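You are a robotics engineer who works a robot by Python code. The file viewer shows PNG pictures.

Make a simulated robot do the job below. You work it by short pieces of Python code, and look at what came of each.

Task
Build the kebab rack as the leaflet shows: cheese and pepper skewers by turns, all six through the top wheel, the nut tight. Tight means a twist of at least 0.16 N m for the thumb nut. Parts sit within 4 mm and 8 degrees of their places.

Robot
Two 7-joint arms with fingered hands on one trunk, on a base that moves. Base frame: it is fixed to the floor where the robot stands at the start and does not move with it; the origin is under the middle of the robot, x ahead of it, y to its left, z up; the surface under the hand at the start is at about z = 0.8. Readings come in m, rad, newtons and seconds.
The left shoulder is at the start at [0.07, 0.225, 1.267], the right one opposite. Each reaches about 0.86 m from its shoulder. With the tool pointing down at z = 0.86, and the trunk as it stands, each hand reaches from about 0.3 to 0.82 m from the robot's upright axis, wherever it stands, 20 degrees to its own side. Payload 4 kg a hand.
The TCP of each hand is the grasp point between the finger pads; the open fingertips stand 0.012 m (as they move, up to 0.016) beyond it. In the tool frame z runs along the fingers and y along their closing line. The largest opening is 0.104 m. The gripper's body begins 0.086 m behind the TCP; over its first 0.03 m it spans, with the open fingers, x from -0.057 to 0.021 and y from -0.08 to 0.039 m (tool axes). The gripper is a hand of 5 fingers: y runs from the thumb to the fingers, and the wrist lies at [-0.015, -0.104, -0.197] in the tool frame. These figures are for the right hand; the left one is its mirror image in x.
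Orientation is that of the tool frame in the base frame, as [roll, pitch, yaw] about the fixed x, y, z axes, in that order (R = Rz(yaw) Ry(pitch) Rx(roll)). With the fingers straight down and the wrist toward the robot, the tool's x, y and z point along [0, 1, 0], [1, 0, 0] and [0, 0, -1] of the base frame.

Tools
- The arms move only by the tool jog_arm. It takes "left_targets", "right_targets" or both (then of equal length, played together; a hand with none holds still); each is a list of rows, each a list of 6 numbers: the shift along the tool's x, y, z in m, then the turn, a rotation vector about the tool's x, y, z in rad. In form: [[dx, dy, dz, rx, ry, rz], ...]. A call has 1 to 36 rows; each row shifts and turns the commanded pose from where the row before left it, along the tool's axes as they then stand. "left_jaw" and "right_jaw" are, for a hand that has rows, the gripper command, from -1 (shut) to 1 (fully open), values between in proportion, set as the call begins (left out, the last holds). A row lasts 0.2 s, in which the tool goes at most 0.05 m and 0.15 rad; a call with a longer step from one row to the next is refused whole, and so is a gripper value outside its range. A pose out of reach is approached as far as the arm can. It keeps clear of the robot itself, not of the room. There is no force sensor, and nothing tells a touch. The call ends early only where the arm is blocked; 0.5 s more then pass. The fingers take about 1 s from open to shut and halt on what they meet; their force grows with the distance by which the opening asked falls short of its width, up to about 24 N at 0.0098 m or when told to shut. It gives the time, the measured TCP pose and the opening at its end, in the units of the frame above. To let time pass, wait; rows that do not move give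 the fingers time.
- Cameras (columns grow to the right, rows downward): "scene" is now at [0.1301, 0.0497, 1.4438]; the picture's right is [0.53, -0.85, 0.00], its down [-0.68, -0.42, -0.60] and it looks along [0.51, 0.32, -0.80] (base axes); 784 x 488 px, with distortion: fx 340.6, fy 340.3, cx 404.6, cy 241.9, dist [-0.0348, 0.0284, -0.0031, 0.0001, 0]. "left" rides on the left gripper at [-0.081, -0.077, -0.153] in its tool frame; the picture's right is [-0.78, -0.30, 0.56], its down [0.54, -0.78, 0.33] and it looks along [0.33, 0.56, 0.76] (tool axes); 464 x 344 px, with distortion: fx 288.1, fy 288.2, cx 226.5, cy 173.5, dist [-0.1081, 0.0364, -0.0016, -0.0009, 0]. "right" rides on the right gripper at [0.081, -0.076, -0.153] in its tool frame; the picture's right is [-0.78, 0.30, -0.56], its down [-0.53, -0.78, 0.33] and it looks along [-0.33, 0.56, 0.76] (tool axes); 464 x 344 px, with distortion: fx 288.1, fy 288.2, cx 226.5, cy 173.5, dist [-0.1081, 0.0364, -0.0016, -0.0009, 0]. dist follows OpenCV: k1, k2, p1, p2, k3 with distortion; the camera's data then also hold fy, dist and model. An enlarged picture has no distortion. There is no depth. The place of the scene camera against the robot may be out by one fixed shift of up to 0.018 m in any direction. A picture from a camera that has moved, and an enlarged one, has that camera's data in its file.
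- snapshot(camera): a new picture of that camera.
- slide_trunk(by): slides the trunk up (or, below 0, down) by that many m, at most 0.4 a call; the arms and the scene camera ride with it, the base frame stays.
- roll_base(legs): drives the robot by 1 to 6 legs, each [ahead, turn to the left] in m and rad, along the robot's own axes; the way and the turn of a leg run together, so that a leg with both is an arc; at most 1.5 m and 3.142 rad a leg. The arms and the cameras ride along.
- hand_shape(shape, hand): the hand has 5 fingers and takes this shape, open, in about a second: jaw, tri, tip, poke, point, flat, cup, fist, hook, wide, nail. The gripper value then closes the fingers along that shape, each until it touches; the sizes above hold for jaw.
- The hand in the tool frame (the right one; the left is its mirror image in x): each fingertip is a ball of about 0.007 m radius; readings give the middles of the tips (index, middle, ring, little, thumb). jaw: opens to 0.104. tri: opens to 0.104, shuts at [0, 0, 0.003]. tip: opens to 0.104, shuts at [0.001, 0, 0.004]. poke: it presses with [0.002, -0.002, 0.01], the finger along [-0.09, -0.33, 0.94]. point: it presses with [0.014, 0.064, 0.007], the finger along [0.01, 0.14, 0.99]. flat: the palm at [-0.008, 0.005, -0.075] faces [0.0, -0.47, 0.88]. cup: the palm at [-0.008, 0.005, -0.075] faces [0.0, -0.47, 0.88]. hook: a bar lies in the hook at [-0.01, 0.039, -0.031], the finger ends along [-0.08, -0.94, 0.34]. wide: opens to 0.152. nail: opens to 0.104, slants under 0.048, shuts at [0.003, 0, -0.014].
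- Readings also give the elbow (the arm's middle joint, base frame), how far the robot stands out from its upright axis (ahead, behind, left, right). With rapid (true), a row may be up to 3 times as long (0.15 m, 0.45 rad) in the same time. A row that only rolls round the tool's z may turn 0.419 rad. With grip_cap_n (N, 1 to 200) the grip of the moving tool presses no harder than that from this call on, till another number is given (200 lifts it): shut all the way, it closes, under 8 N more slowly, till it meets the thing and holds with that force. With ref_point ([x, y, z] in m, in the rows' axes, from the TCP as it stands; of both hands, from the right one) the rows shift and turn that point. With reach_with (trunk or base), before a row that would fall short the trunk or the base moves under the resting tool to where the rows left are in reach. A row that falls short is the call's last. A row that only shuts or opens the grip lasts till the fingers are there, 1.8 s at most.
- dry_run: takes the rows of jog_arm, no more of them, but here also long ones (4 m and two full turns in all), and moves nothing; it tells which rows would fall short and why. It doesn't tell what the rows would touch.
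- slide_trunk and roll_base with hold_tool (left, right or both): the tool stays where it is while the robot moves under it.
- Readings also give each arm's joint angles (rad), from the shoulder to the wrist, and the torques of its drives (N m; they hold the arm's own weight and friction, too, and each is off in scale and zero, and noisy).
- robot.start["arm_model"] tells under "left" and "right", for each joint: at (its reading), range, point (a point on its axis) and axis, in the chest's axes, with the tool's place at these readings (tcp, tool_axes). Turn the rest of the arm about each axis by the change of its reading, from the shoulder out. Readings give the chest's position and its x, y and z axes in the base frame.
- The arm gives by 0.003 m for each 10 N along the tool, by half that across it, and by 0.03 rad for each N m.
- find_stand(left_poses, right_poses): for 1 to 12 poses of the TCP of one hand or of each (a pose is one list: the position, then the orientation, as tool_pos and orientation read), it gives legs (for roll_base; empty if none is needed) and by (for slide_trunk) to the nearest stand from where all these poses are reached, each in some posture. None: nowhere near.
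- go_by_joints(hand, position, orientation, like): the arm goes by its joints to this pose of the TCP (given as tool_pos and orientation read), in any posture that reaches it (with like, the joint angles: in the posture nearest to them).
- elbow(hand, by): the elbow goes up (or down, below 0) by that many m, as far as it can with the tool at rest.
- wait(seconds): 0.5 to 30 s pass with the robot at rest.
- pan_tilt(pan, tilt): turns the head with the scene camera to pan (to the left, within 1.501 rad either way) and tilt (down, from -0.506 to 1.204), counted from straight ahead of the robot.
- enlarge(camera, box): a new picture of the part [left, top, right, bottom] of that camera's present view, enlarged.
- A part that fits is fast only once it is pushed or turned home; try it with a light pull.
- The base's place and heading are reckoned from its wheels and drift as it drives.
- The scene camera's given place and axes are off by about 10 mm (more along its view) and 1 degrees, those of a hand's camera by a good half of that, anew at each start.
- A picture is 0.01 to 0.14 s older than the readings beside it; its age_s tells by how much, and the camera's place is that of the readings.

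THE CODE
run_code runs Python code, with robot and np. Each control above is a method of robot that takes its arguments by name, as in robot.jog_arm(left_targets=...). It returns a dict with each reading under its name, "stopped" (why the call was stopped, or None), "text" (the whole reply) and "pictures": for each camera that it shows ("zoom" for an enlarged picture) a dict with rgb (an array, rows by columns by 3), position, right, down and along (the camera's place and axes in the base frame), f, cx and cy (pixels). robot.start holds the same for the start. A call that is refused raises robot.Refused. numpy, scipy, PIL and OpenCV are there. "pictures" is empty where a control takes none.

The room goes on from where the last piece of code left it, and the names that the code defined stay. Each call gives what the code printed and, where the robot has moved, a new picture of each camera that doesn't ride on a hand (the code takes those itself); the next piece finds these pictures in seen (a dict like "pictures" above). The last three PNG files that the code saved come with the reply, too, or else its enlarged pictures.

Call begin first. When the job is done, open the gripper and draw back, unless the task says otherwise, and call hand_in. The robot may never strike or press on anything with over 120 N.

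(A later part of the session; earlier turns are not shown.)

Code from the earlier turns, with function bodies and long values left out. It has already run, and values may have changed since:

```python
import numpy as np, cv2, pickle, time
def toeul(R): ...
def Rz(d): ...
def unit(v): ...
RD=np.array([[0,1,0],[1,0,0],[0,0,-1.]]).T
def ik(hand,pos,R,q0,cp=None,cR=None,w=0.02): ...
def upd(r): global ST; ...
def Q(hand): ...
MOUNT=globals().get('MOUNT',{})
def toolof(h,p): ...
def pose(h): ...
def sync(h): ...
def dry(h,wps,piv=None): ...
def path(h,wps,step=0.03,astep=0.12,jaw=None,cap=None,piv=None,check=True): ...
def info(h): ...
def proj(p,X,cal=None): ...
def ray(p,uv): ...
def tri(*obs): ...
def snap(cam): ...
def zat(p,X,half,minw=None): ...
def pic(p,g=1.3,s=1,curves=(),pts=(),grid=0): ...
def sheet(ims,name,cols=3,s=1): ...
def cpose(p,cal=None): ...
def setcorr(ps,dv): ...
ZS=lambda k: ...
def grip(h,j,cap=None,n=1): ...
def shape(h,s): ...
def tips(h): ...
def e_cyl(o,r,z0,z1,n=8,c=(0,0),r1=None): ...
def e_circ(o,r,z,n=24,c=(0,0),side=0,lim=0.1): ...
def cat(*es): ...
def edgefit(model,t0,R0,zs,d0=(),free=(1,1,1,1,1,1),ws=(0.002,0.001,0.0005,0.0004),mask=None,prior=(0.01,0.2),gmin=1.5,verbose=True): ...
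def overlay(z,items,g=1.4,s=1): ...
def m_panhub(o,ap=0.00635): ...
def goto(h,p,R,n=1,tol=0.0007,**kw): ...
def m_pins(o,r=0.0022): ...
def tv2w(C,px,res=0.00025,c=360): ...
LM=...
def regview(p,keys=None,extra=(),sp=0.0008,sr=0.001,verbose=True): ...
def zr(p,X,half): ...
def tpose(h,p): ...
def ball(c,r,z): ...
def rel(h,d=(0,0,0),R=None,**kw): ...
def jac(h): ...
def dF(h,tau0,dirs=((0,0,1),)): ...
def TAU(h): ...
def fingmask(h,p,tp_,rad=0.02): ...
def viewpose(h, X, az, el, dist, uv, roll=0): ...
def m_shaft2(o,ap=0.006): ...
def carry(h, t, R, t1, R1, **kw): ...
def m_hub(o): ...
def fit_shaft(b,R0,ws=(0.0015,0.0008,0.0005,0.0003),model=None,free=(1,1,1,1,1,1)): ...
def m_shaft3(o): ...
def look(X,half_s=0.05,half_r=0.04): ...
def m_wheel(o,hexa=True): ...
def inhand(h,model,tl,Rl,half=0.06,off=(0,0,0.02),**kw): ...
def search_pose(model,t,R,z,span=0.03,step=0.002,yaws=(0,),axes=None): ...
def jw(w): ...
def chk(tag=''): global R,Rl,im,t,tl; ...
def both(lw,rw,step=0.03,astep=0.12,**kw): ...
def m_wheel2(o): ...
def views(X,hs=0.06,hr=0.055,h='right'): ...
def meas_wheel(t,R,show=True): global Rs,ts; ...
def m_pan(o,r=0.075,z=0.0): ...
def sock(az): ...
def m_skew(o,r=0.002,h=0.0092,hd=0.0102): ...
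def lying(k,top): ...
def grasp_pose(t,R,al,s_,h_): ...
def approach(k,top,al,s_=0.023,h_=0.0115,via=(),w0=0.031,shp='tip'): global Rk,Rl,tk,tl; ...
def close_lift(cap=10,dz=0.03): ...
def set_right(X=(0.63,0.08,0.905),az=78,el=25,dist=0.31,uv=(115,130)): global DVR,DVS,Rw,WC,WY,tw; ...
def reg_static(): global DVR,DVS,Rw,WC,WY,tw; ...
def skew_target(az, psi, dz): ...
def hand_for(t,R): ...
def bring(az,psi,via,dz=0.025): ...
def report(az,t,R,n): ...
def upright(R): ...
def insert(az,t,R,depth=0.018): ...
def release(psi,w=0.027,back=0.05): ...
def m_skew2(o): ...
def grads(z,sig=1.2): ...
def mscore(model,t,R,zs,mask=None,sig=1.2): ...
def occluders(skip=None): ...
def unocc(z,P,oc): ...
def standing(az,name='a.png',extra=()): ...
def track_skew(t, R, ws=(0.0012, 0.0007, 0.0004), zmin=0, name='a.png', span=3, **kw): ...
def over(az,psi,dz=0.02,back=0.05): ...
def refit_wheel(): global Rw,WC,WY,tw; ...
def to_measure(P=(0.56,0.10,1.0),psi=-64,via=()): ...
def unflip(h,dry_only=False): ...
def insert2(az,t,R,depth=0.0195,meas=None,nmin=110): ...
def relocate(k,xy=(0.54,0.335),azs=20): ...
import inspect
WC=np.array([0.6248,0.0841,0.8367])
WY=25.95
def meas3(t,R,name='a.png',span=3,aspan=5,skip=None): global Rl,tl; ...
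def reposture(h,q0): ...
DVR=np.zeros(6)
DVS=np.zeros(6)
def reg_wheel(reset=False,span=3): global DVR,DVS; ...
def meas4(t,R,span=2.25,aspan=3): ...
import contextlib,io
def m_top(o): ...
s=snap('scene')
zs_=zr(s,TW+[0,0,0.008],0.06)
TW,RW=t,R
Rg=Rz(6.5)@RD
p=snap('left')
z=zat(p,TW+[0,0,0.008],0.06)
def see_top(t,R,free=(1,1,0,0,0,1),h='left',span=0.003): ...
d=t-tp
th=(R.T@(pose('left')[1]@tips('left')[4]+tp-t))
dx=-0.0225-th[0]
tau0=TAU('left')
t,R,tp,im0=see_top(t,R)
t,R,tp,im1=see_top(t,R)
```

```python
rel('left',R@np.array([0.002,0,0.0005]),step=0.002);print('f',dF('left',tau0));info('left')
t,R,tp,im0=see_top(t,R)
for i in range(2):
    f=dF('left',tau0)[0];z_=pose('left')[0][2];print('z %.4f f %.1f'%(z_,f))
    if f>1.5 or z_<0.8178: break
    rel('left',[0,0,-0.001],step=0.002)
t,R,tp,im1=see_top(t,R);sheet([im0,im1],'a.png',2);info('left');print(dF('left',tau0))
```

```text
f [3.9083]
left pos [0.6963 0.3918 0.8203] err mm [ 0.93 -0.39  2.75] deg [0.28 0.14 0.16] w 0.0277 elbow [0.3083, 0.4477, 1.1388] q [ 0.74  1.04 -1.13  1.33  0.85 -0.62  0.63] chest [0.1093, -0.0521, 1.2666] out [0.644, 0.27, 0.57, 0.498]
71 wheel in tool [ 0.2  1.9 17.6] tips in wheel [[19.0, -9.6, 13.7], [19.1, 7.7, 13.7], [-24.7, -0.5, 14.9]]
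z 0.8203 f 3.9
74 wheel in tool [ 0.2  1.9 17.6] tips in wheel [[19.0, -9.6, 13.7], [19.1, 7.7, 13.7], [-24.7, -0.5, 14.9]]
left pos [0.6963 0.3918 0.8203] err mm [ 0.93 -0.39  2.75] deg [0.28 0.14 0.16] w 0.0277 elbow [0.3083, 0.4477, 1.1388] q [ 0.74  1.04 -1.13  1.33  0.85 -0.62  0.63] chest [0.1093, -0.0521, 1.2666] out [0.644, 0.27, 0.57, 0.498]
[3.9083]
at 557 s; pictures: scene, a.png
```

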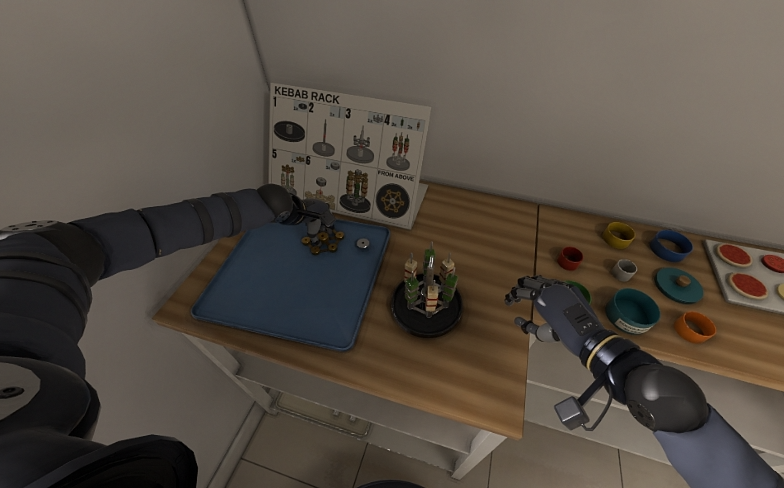

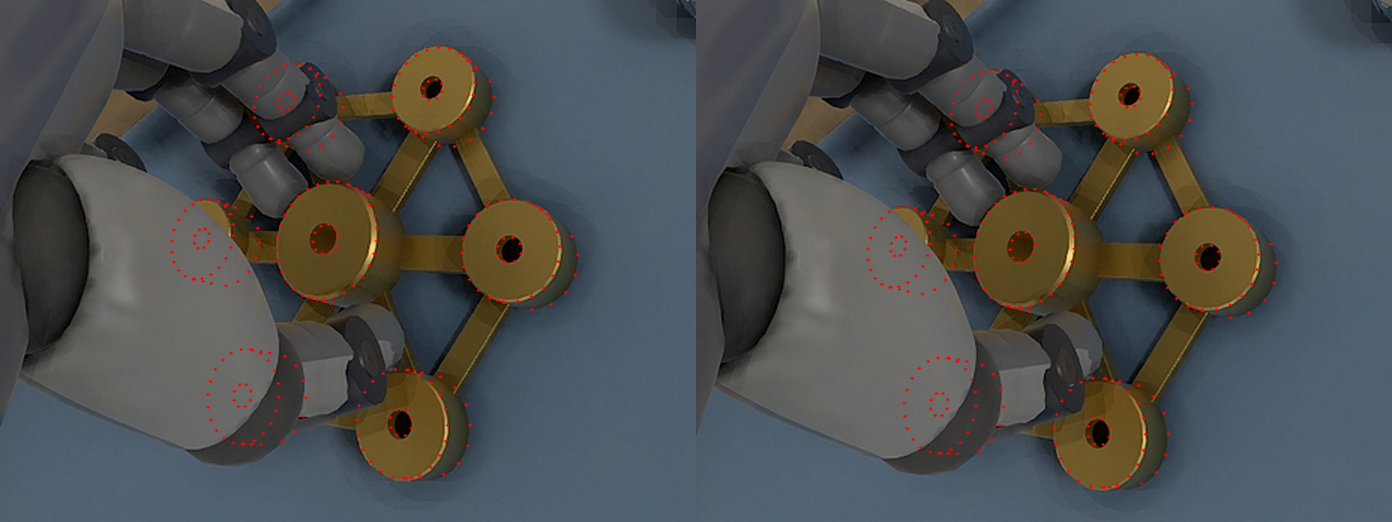

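```python
rel('left',R@np.array([0.0005,0,0.002]),step=0.002);print('f',dF('left',tau0));info('left')
for w in (0.024,0.020): grip('left',jw(w),cap=16,n=2);print(ST['left_width'],(tips('left')[[0,1,4]]*1000).round(1).tolist())
grip('left',-1,cap=16,n=3);print(ST['left_width'],(tips('left')[[0,1,4]]*1000).round(1).tolist())
t,R,tp,im0=see_top(t,R)
tp,tR=pose('left');tl,Rl=tR.T@(t-tp),tR.T@R
rel('left',[0,0,0.02],step=0.005);tp,tR=pose('left')
tl,Rl,t,R,im1=inhand('left',m_top,tl,Rl,half=0.058,off=(0,0,0.008),ws=(0.0015,0.0008,0.0004));print((tl*1000).round(1),t,np.degrees(toeul(R)).round(1),ST['left_width'])
sheet([im0,im1],'a.png',2)
```

```text
f [-0.2262]
left pos [0.6951 0.3918 0.8196] err mm [-0.69 -0.42  0.12] deg [0.29 0.09 0.26] w 0.0291 elbow [0.3083, 0.4477, 1.1388] q [ 0.74  1.04 -1.13  1.33  0.85 -0.62  0.63] chest [0.1114, -0.0512, 1.2684] out [0.644, 0.27, 0.571, 0.498]
0.0242 [[-9.3, 19.4, 4.2], [8.4, 18.4, 4.1], [0.2, -21.4, 2.9]]
0.0186 [[-8.2, 16.8, 4.3], [9.2, 16.7, 4.2], [0.1, -15.7, 3.3]]
0.0161 [[-8.4, 15.3, 3.1], [9.4, 13.7, 3.4], [0.0, -13.5, 1.6]]
88 wheel in tool [-0.8  1.5 17.7] tips in wheel [[13.9, -7.6, 14.6], [12.2, 10.2, 14.4], [-15.0, 0.7, 16.1]]
edgefit [('left', 228, 144, 0.15)]
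[-1.1  1.4 17.3] [0.6984 0.3922 0.8229] [0.6 1.4 8.2] 0.0158
at 562 s; pictures: scene, a.png
```

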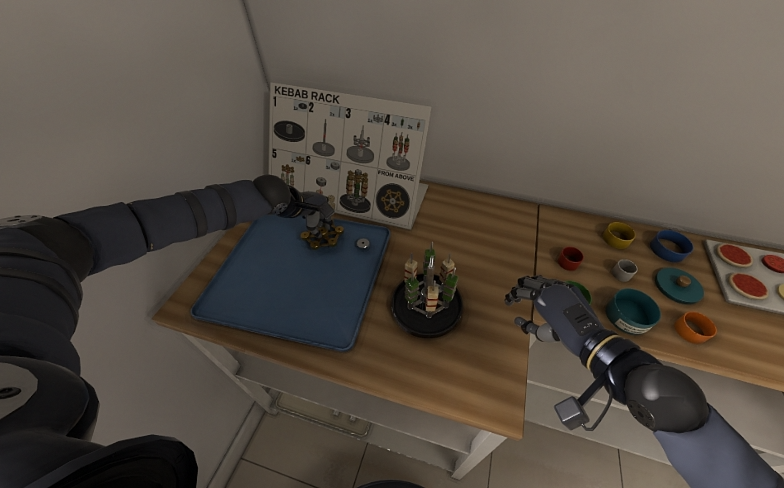

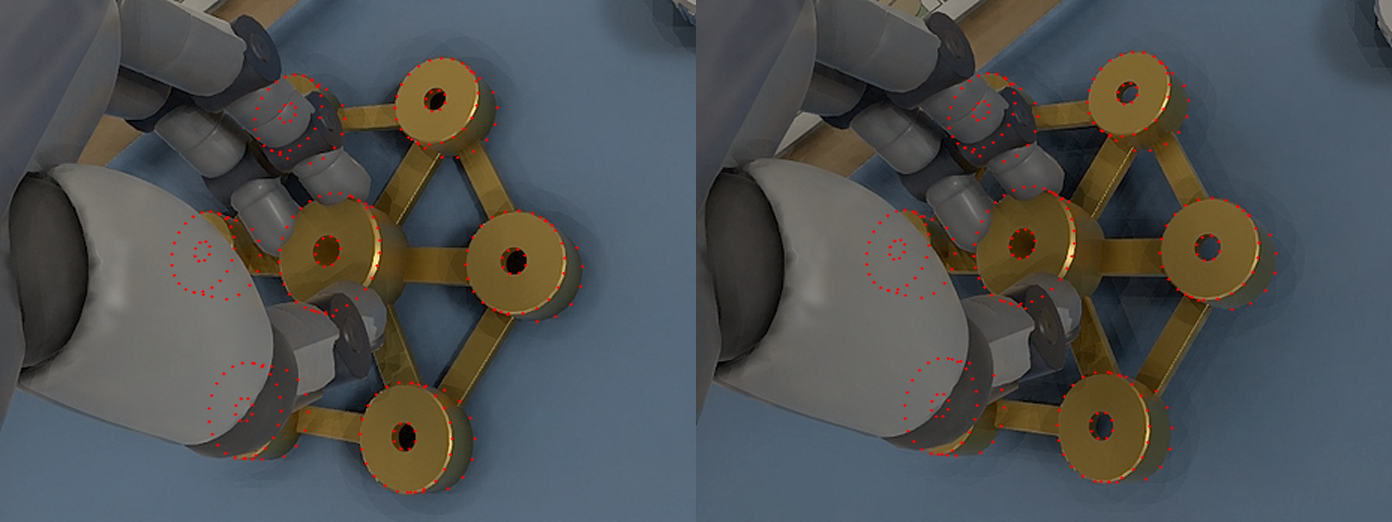

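```python
upd(robot.wait(seconds=2))
tl,Rl,t,R,im1=inhand('left',m_top,tl,Rl,half=0.058,off=(0,0,0.008),ws=(0.0015,0.0008,0.0004));print((tl*1000).round(1),t,np.degrees(toeul(R)).round(1),ST['left_width'],(tips('left')[[0,1,4]]*1000).round(1).tolist())
s=snap('scene');r_=snap('right');l_=snap('left')
sheet([pic(zat(s,t+[0,0,0.015],0.04)),pic(zat(r_,t+[0,0,0.015],0.045),s=1.4),pic(zat(l_,t+[0,0,0.015],0.025),s=1.4)],'a.png',2)
```

```text
edgefit [('left', 228, 150, 0.17)]
[-1.2  1.6 17.4] [0.6988 0.3924 0.8225] [-0.5  1.3  7.1] 0.0156 [[-8.4, 15.3, 3.1], [9.4, 13.7, 3.4], [0.4, -13.8, 1.8]]
at 564 s; pictures: scene, a.png
```

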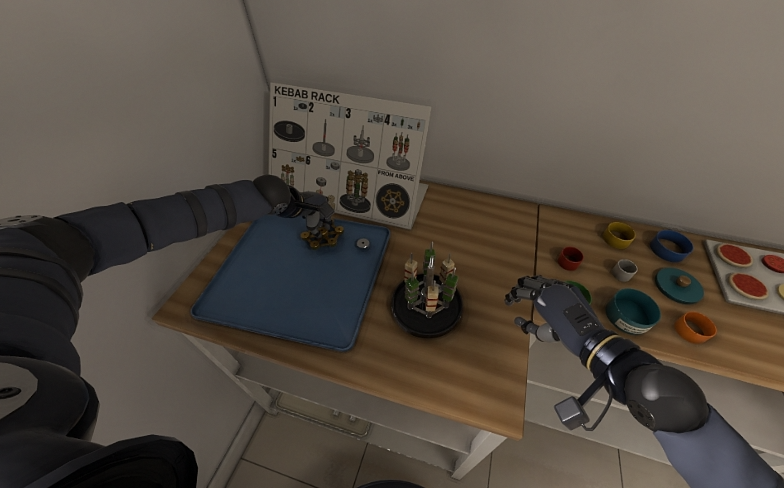

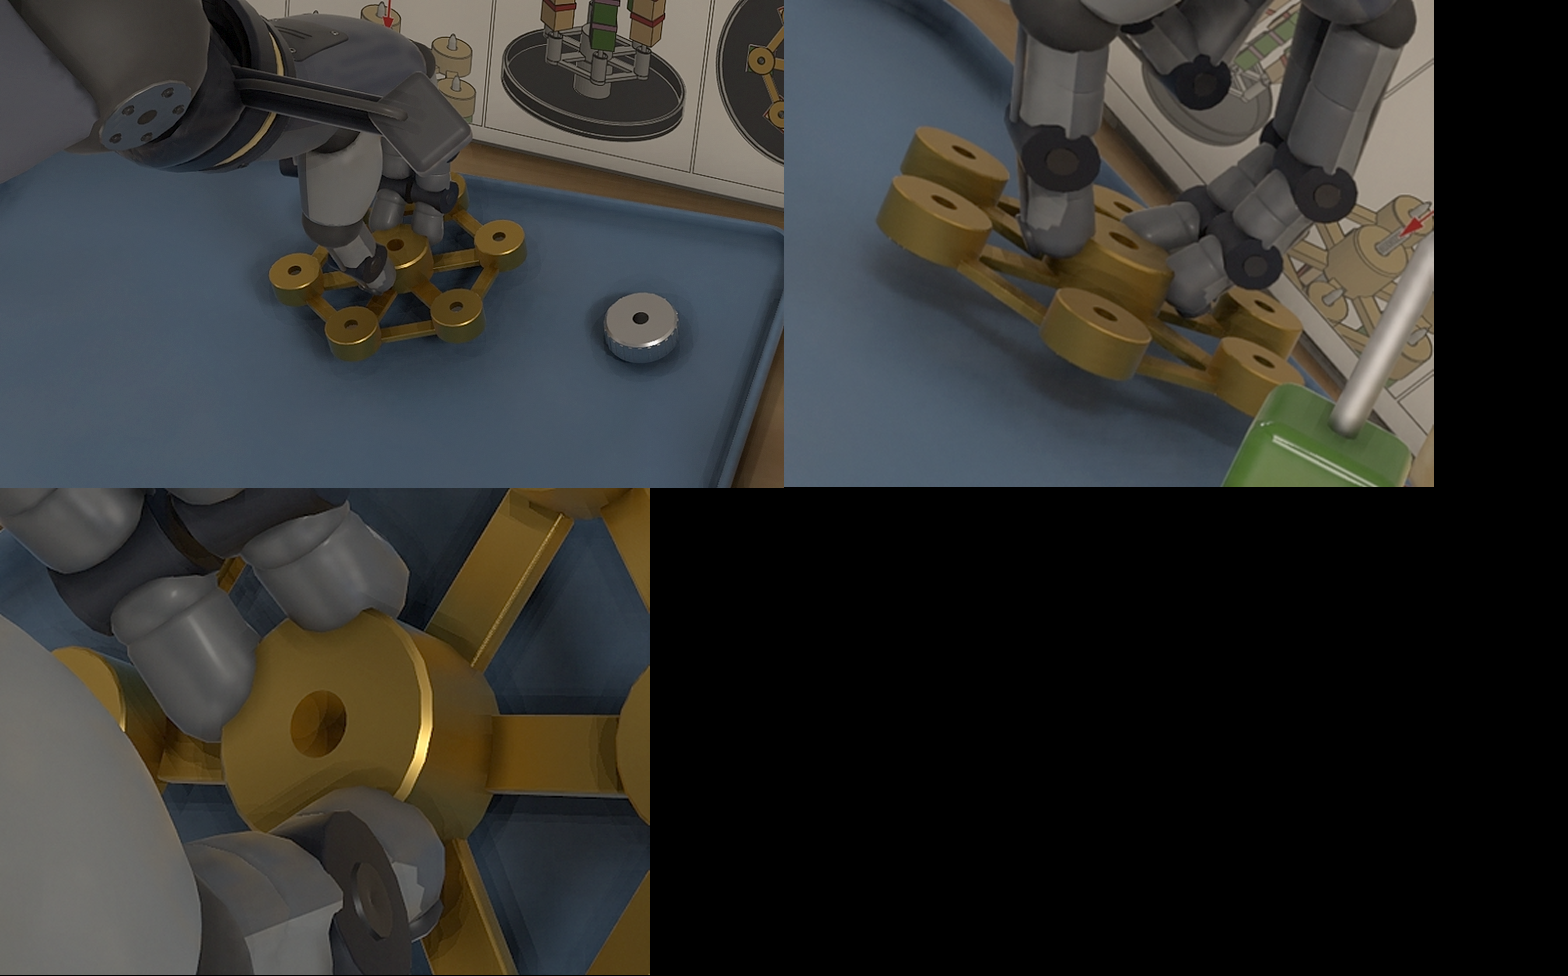

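```python
def top_inhand():
    global tl,Rl
    tl,Rl,t,R,im=inhand('left',m_top,tl,Rl,half=0.058,off=(0,0,0.008),ws=(0.001,0.0006,0.0004),verbose=False)
    print('in hand',FITN,(tl*1000).round(2),np.degrees(toeul(RD@Rl)).round(1),'w %.4f'%ST['left_width']);return t,R,im
t,R,im0=top_inhand()
for i in range(2):
    rel('left',[0.0,-0.012,0.008],step=0.015);rel('left',[0,0.012,-0.008],step=0.015)
t,R,im1=top_inhand()
upd(robot.wait(seconds=8));t,R,im1=top_inhand()
sheet([im0,im1],'a.png',2)
```

```text
in hand 88 [-1.25  1.54 17.54] [-1.   1.3  0.5] w 0.0156
in hand 89 [-2.3   1.16 17.3 ] [-1.8  1.5 -0.6] w 0.0156
in hand 115 [-2.11  1.03 17.24] [-1.   1.4 -0.7] w 0.0163
at 576 s; pictures: scene, a.png
```

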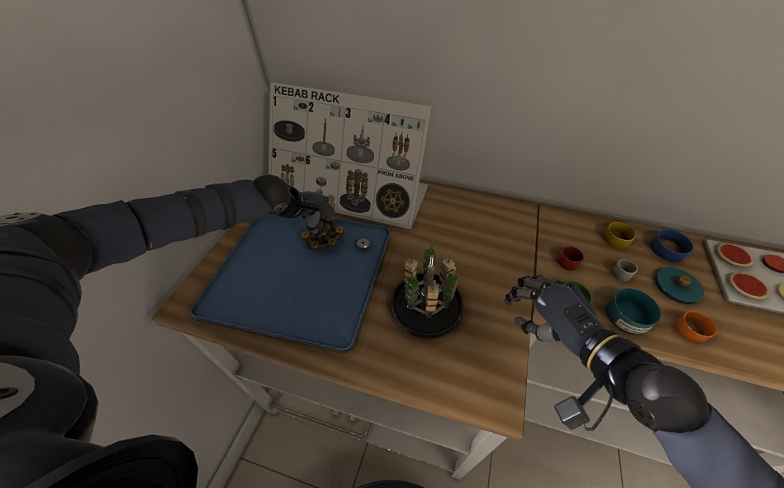

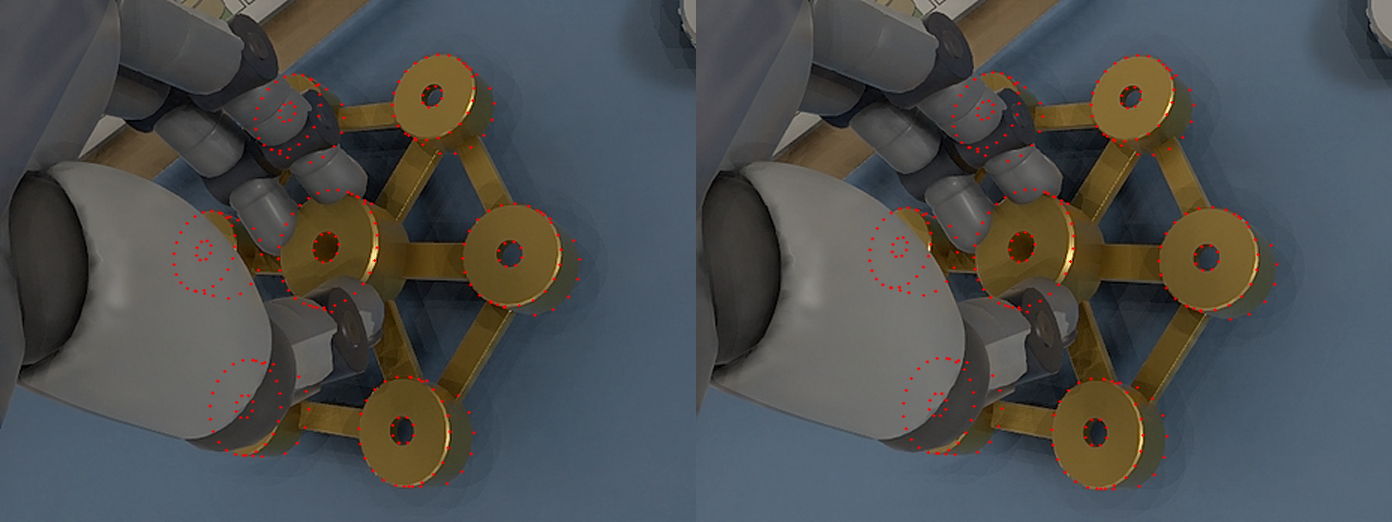

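```python
sync('right')
for az,el in ((60,3),(75,3),(90,3),(75,10)):
    p,R_=viewpose('right',(WC[0],WC[1],0.955),az,el,0.31,(130,150));q=ik('right',p,R_,Q('right'))
    print(az,el,p,'wrist',p+R_@np.array([-0.015,-0.104,-0.197]),'cam',p+R_@MOUNT['right'][1],'z',R_[:,2].round(2),'y',R_[:,1].round(2),q[0].round(2),q[3][3]);print(dry('right',[(p,R_)])[:60])
sync('left')
for yaw in (-34,-94,26):
    Rh=Rz(yaw)@RD;print(yaw,dry('left',[([0.66,0.30,0.90],Rz(0)@RD),([0.64,0.20,1.01],Rh),([WC[0],WC[1],1.01],Rh),([WC[0],WC[1],0.963],Rh)])[:200]);print(ik('left',np.array([WC[0],WC[1],0.99]),Rh,Q('left'))[0])
```

```text
60 3 [ 0.6225 -0.0731  0.9579] wrist [ 0.5302 -0.2755  0.977 ] cam [ 0.47   -0.184   0.9712] z [ 0.42  0.73 -0.54] y [0.22 0.49 0.84] [ 0.63  0.78 -1.23  1.69  0.37  0.4   0.45] [ 0.3319 -0.4957  1.0713]
every row is in reach
right fingertips at the last pose, as 
75 3 [ 0.6633 -0.0683  0.9579] wrist [ 0.6265 -0.2877  0.977 ] cam [ 0.5447 -0.2149  0.9712] z [ 0.22  0.81 -0.54] y [0.08 0.53 0.84] [ 0.37  0.14 -0.15  1.31  1.81 -1.23 -1.55] [ 0.3174 -0.3191  0.9689]
every row is in reach
right fingertips at the last pose, as 
90 3 [ 0.7014 -0.0532  0.9579] wrist [ 0.7226 -0.2746  0.977 ] cam [ 0.6248 -0.2255  0.9712] z [ 0.    0.84 -0.54] y [-0.06  0.54  0.84] [ 0.74  0.04 -0.12  0.7   1.76 -1.57 -1.75] [ 0.4182 -0.2867  1.0369]
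every row is in reach
right fingertips at the last pose, as 
75 10 [ 0.6636 -0.067   0.9746] wrist [ 0.6279 -0.2825  1.0206] cam [ 0.5458 -0.2108  1.0088] z [ 0.2   0.75 -0.64] y [0.11 0.63 0.77] [ 0.41  0.23 -0.26  1.43  1.74 -1.14 -1.38] [ 0.3265 -0.3457  0.9784]
every row is in reach
right fingertips at the last pose, as 
-34 every row is in reach
left fingertips at the last pose, as now bent (base frame): [[0.631, 0.068, 0.958], [0.64, 0.084, 0.959], [0.633, 0.109, 1.027], [0.639, 0.118, 1.033], [0.611, 0.093, 0.96]]
[ 1.0562  0.8769 -1.2026  2.0177  0.952  -1.1     0.5306]
-94 every row is in reach
left fingertips at the last pose, as now bent (base frame): [[0.613, 0.07, 0.958], [0.631, 0.07, 0.959], [0.649, 0.088, 1.027], [0.66, 0.087, 1.033], [0.624, 0.099, 0.96]]
[ 1.0104  0.7139 -0.9927  1.606   1.6648 -1.3548 -0.919 ]
26 every row is in reach
left fingertips at the last pose, as now bent (base frame): [[0.641, 0.083, 0.958], [0.632, 0.099, 0.959], [0.607, 0.106, 1.027], [0.602, 0.116, 1.033], [0.61, 0.079, 0.96]]
[ 0.9914  0.5724 -1.164   2.0241  0.4859 -1.8831  1.5547]
at 576 s; pictures: scene
```

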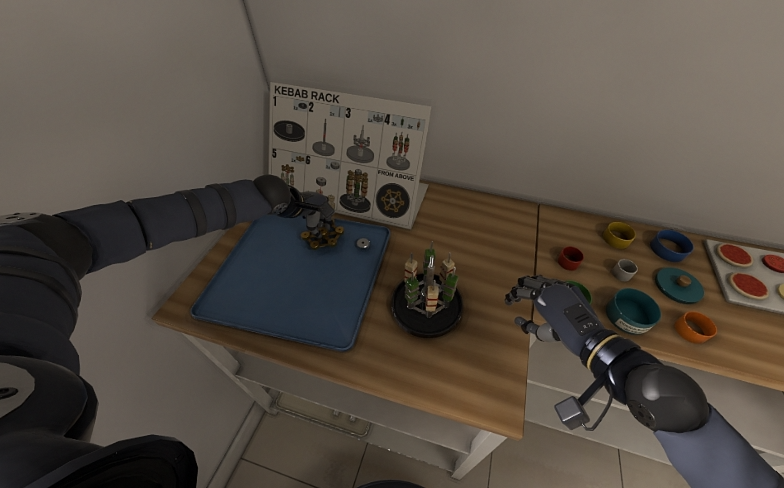

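```python
sync('right');p,R_=viewpose('right',(WC[0],WC[1],0.955),71,2,0.31,(130,150))
pm,Rm_=viewpose('right',(WC[0],WC[1],0.94),72,20,0.32,(130,150))
path('right',[(pm,Rm_),(p,R_)],step=0.02,astep=0.08);info('right')
ims=reg_wheel(True,5)
s,r_,za,zb=views([WC[0],WC[1],0.955],0.05,0.055)
sheet(ims+[pic(za),pic(zb,s=1.4)],'a.png',2)
```

```text
right pos [ 0.6514 -0.0716  0.9546] err mm [-1.1  -0.95 -0.89] deg [-0.01 -0.29 -0.08] w 0.0209 elbow [0.3176, -0.4191, 1.0052] q [ 0.43  0.48 -0.65  1.41  2.39 -0.81 -1.8 ] chest [0.1103, -0.0505, 1.267] out [0.64, 0.27, 0.576, 0.447]
scene 32 [-0.14  0.15 -0.06] dv [ 0.1 -0.2  0.1]
right 55 [0.   0.39 0.99] dv [-0.  -0.4 -1. ]
at 578 s; pictures: scene, a.png
```

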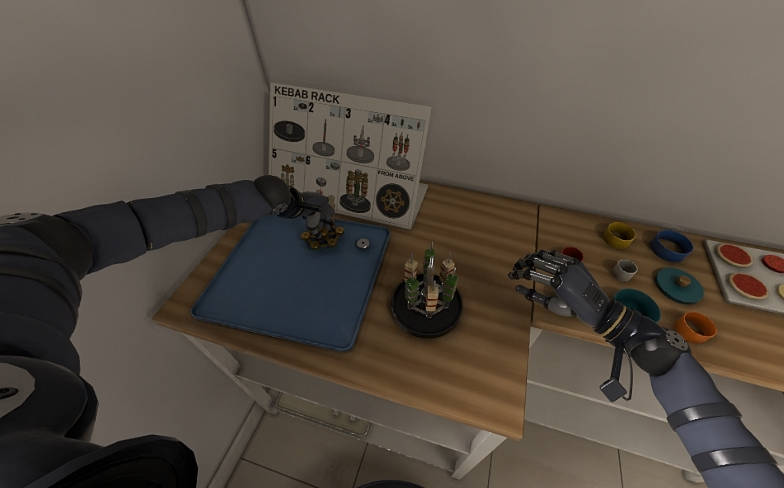

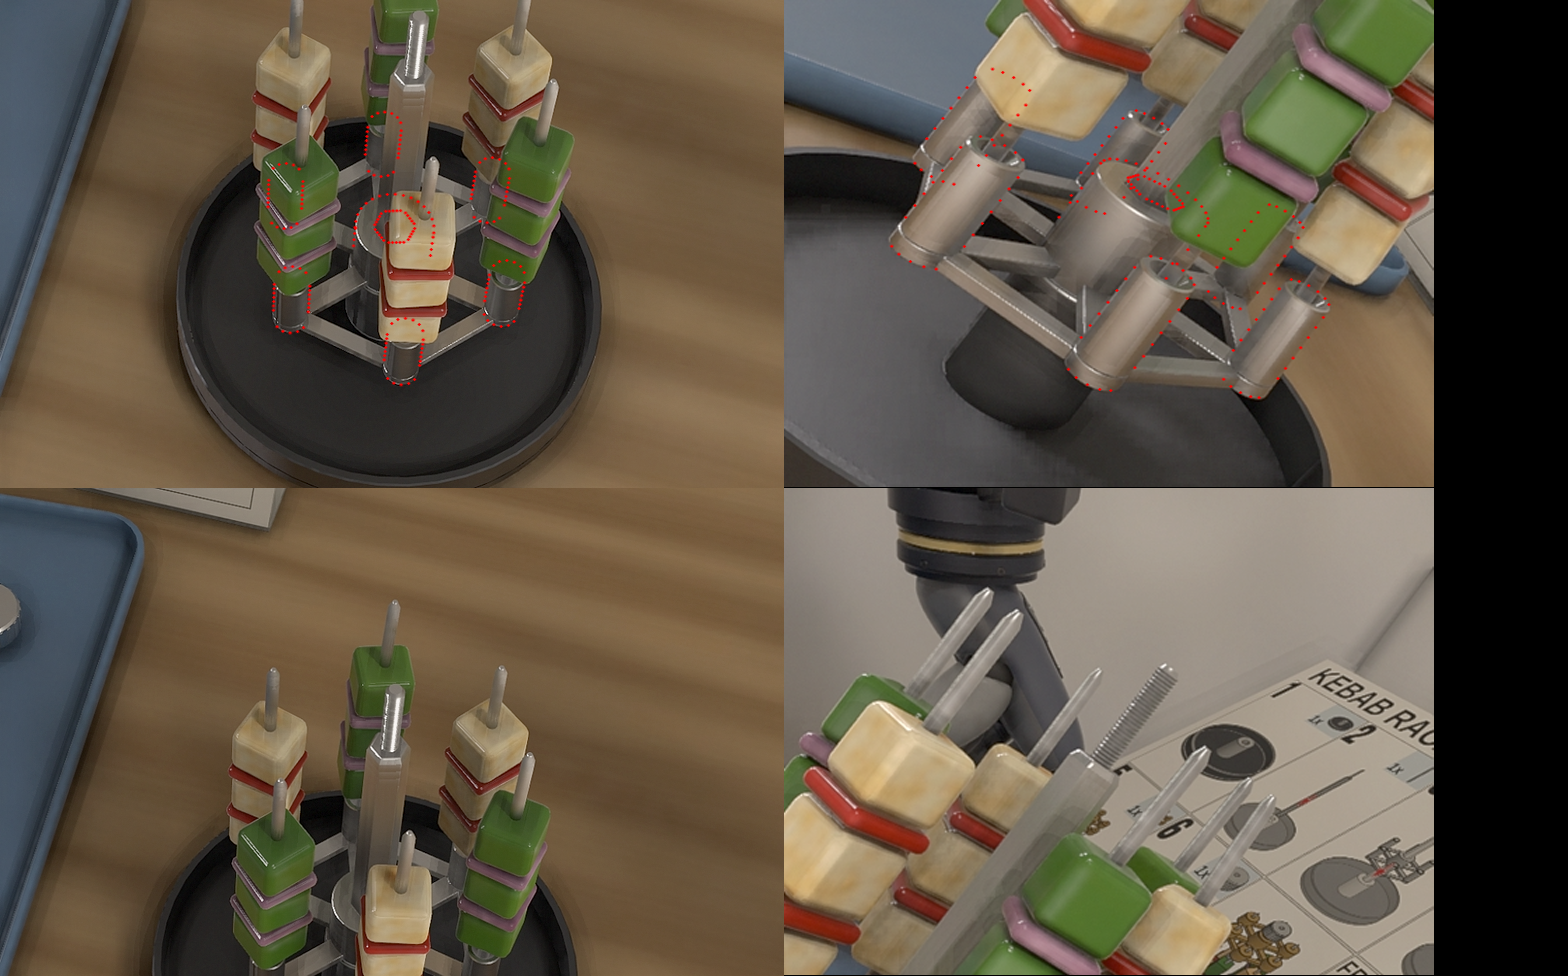

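```python
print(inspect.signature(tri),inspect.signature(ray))
def tri2(obs):
    A=np.zeros((3,3));bb=np.zeros(3);L=[]
    for z,uv in obs:
        o,d=ray(z,np.array(uv,float));d=unit(np.ravel(d));M=np.eye(3)-np.outer(d,d);A+=M;bb+=M@o;L.append((o,M))
    X=np.linalg.solve(A,bb);return X,max(np.linalg.norm(M@(X-o)) for o,M in L)
pk={26:((395,113),(1248,780)),86:((273,181),(1099,669)),146:((281,290),(990,590)),206:((409,343),(1018,611)),266:((530,266),(1205,748)),326:((502,179),(1274,796)),'s':((396,200),(1171,667))}
TIP={}
for k,(a,b_) in pk.items():
    X,e=tri2([(za,a),(zb,((b_[0]-784+0.5)/1.4-0.5,(b_[1]-488+0.5)/1.4-0.5))]);TIP[k]=X
    ref=WC if k=='s' else sock(WY+round((k-WY)/60)*60)
    print(k,X.round(4),'off',((X-ref)[:2]*1000).round(1),'res %.2f'%(e*1000))
```

```text
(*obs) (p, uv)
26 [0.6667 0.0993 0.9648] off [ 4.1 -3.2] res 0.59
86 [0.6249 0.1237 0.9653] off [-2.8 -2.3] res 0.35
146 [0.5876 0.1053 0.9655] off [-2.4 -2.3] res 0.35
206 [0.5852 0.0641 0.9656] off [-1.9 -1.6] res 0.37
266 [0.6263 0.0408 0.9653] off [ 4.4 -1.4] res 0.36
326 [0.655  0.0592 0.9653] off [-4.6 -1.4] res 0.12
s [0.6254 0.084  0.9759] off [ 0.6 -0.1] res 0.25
at 578 s; pictures: none, as the robot has not moved
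```

```python
sync('left')
path('left',[([0.68,0.37,0.87],Rz(0)@RD),([0.65,0.26,0.92],Rz(-40)@RD)],step=0.015,astep=0.07);t,R,im0=top_inhand();info('left')
path('left',[([0.64,0.21,1.02],Rz(-70)@RD),([0.63,0.15,1.035],Rz(-93.4)@RD)],step=0.015,astep=0.07);t,R,im1=top_inhand();info('left')
s,r_,za,zb=views(t,0.06,0.055)
sheet([im1,overlay(za,[(m_top,t,R)]),pic(zb,s=1.4)],'a.png',2)
```

```text
in hand 110 [-2.83  1.25 17.24] [-1.8  1.3  0. ] w 0.0158
left pos [0.6496 0.2593 0.9195] err mm [-0.39 -0.74 -0.48] deg [-0.43 -0.33 -0.43] w 0.0158 elbow [0.3035, 0.4688, 1.1825] q [ 0.91  1.16 -1.18  1.68  1.48 -0.74 -0.3 ] chest [0.1101, -0.0505, 1.2674] out [0.597, 0.27, 0.591, 0.447]
in hand 103 [-2.83  1.05 17.16] [-1.6  1.5  0.9] w 0.0154
left pos [0.6279 0.1503 1.0356] err mm [-2.1   0.26  0.58] deg [ 0.04 -0.42 -0.15] w 0.0154 elbow [0.3908, 0.4165, 1.1909] q [ 1.17  0.88 -1.1   1.59  1.86 -1.37 -1.02] chest [0.1115, -0.0512, 1.2696] out [0.592, 0.27, 0.546, 0.447]
at 585 s; pictures: scene, a.png
```

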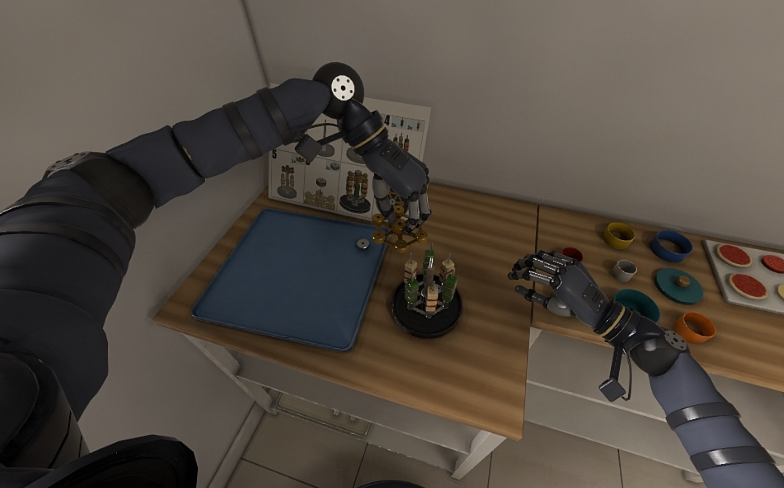

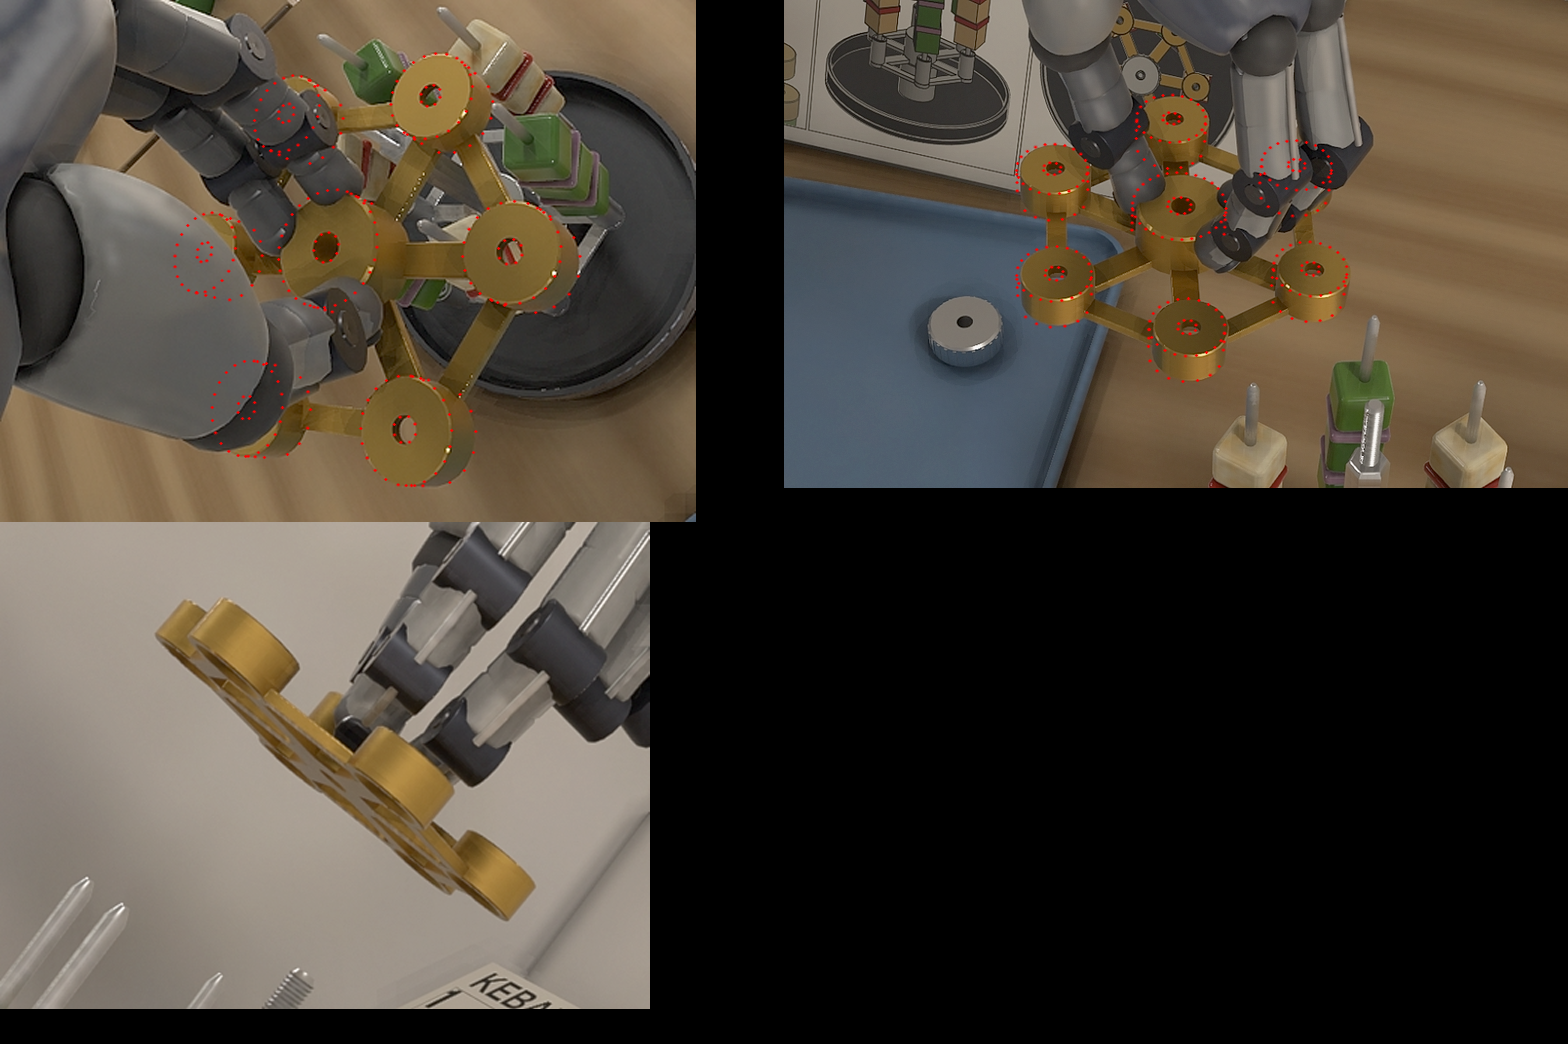

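```python
def m_top2(o):
    up=o[2]>0.05
    if up: return m_top(o)
    es=[]
    for k in range(6):
        a=np.radians(60*k);c=(0.042*np.cos(a),0.042*np.sin(a))
        if (np.array(c)@unit(o[:2]))<-0.015: continue
        es+=[e_circ(o,0.0103,0.011,22,c=c,side=1 if o[2]<0.011 else -1,lim=0.1),e_cyl(o,0.0105,0.002,0.009,6,c=c),e_circ(o,0.0105,0.0,22,c=c,side=1,lim=0.1)]
    return cat(*es)
def meas_top(t,R,name='a.png',useleft=True):
    with contextlib.redirect_stdout(io.StringIO()): reg_wheel(True,4)
    s,r_,za,zb=views(t+[0,0,0.003],0.055,0.05);o=cpose(zb)[0];sd=unit(np.cross(t-o,[0,0,1]));vr=unit(t-o)
    _,t,R=search_pose(m_top2,t,R,zb,0.004,0.0005,axes=[sd,[0,0,1]])
    _,t,R=search_pose(m_top2,t,R,za,0.004,0.0005,axes=[vr,[0,0,0]])
    t,R,_=edgefit(m_top2,t,R,[za,zb],ws=(0.001,0.0006,0.0004),verbose=False);n=[int((np.abs(r)<0.15).sum()) for r in FITR]
    yaw=(np.degrees(np.arctan2(R[1,0],R[0,0]))-WY+30)%60-30
    print(n,'off thread',((t-TIP['s'])*1000).round(1),'z %.4f'%t[2],'tilt',np.degrees(R[:2,2]).round(1),'yaw err %.1f'%yaw)
    l_=snap('left');tp,tR=toolof('left',l_)
    sheet([overlay(za,[(m_top2,t,R)]),overlay(zb,[(m_top2,t,R)],s=1.4),pic(zat(l_,t+[0,0,0.005],0.055),s=1.4),pic(zr(r_,[WC[0],WC[1],t[2]],0.028),s=1.4)],name,2)
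    return t,R
def top_target(R,z,dyaw=0):
    y=np.degrees(np.arctan2(R[1,0],R[0,0]));y=WY+round((y-WY)/60)*60+dyaw
    return np.array([TIP['s'][0],TIP['s'][1],z]),Rz(y)
t,R=meas_top(t,R)
t1,R1=top_target(R,0.995);sync('left');carry('left',t,R,t1,R1,step=0.012);t,R=meas_top(t1,R1)
t1,R1=top_target(R,0.981);carry('left',t,R,t1,R1,step=0.005);t,R=meas_top(t1,R1)
```

```text
[54, 67] off thread [ 0.5 64.2 41.4] z 1.0173 tilt [ 1.2 -1.9] yaw err 1.5
[141, 69] off thread [-1.1  0.5 18.6] z 0.9945 tilt [ 0.6 -0.2] yaw err -1.4
[62, 64] off thread [-1.3 -2.7  4.5] z 0.9803 tilt [0.6 0.2] yaw err -0.4
at 587 s; pictures: scene, a.png
```

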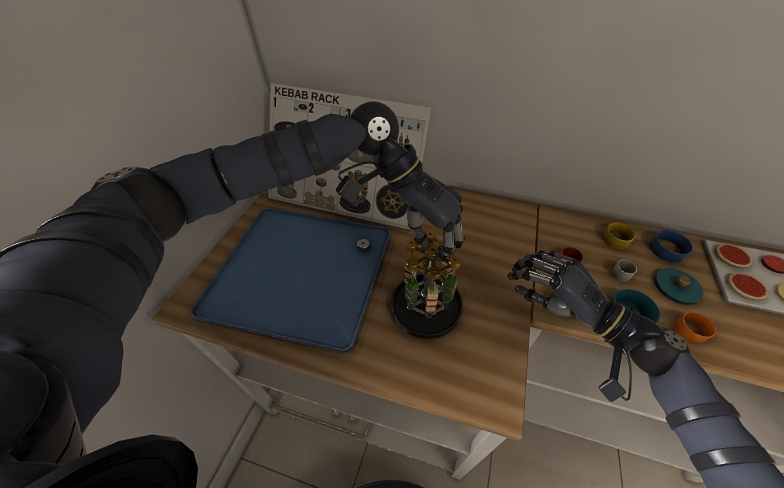

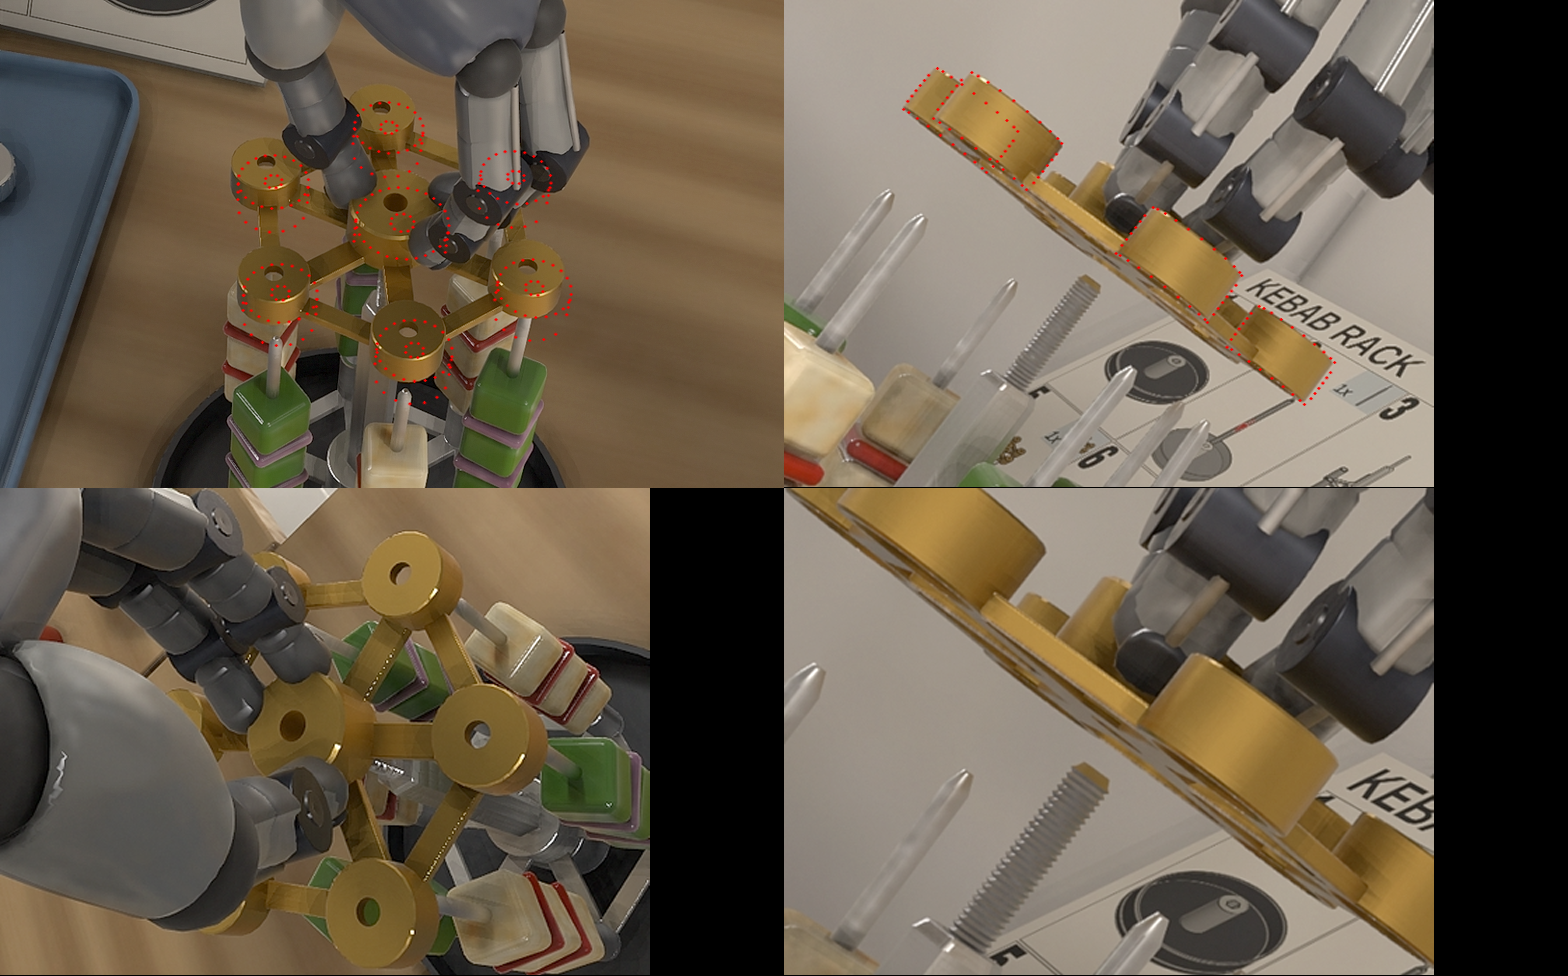

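```python
print(LM.keys())
def reg2(scene_keys=('nut',)):
    global DVS
    with contextlib.redirect_stdout(io.StringIO()): reg_wheel(True,4)
    s=snap('scene');DVS=np.array(regview(s,list(scene_keys),verbose=False)) if scene_keys else np.zeros(6)
def meas_top(t,R,name='a.png',span=0.004):
    reg2()
    s,r_,za,zb=views(t+[0,0,0.003],0.055,0.05);o=cpose(zb)[0];sd=unit(np.cross(t-o,[0,0,1]));vr=unit(t-o)
    _,t,R=search_pose(m_top2,t,R,zb,span,0.0005,axes=[sd,[0,0,1]])
    _,t,R=search_pose(m_top2,t,R,za,span,0.0005,axes=[vr,[0,0,0]])
    t,R,_=edgefit(m_top2,t,R,[za,zb],ws=(0.001,0.0006,0.0004),verbose=False);n=[int((np.abs(r)<0.15).sum()) for r in FITR]
    yaw=(np.degrees(np.arctan2(R[1,0],R[0,0]))-WY+30)%60-30
    print(n,'off thread',((t-TIP['s'])*1000).round(1),'z %.4f'%t[2],'tilt',np.degrees(R[:2,2]).round(1),'yaw err %.1f'%yaw,'dv',(DVS[:3]*1000).round(1),(DVR[:3]*1000).round(1))
    l_=snap('left');tp,tR=toolof('left',l_);zd=zr(r_,[WC[0],WC[1],t[2]],0.028);im=pic(zd,s=1.4)
    for X in TIP.values():
        q=(proj(zd,X[None])[0]+0.5)*1.4-0.5;cv2.circle(im,(int(q[0]),int(q[1])),3,(0,255,0),1)
    sheet([overlay(za,[(m_top2,t,R)]),overlay(zb,[(m_top2,t,R)],s=1.4),pic(zat(l_,t+[0,0,0.005],0.055),s=1.4),im],name,2)
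    return t,R
t,R=meas_top(t1,R1)
```

```text
dict_keys(['nut', 'pan', 'tb0', 'tb4', 'tb5'])
[113, 75] off thread [-0.6  0.1  4.7] z 0.9806 tilt [0.7 0.3] yaw err 0.0 dv [ 0.1 -0.2 -0. ] [ 0.2 -0.2 -0.3]
at 587 s; pictures: a.png
```

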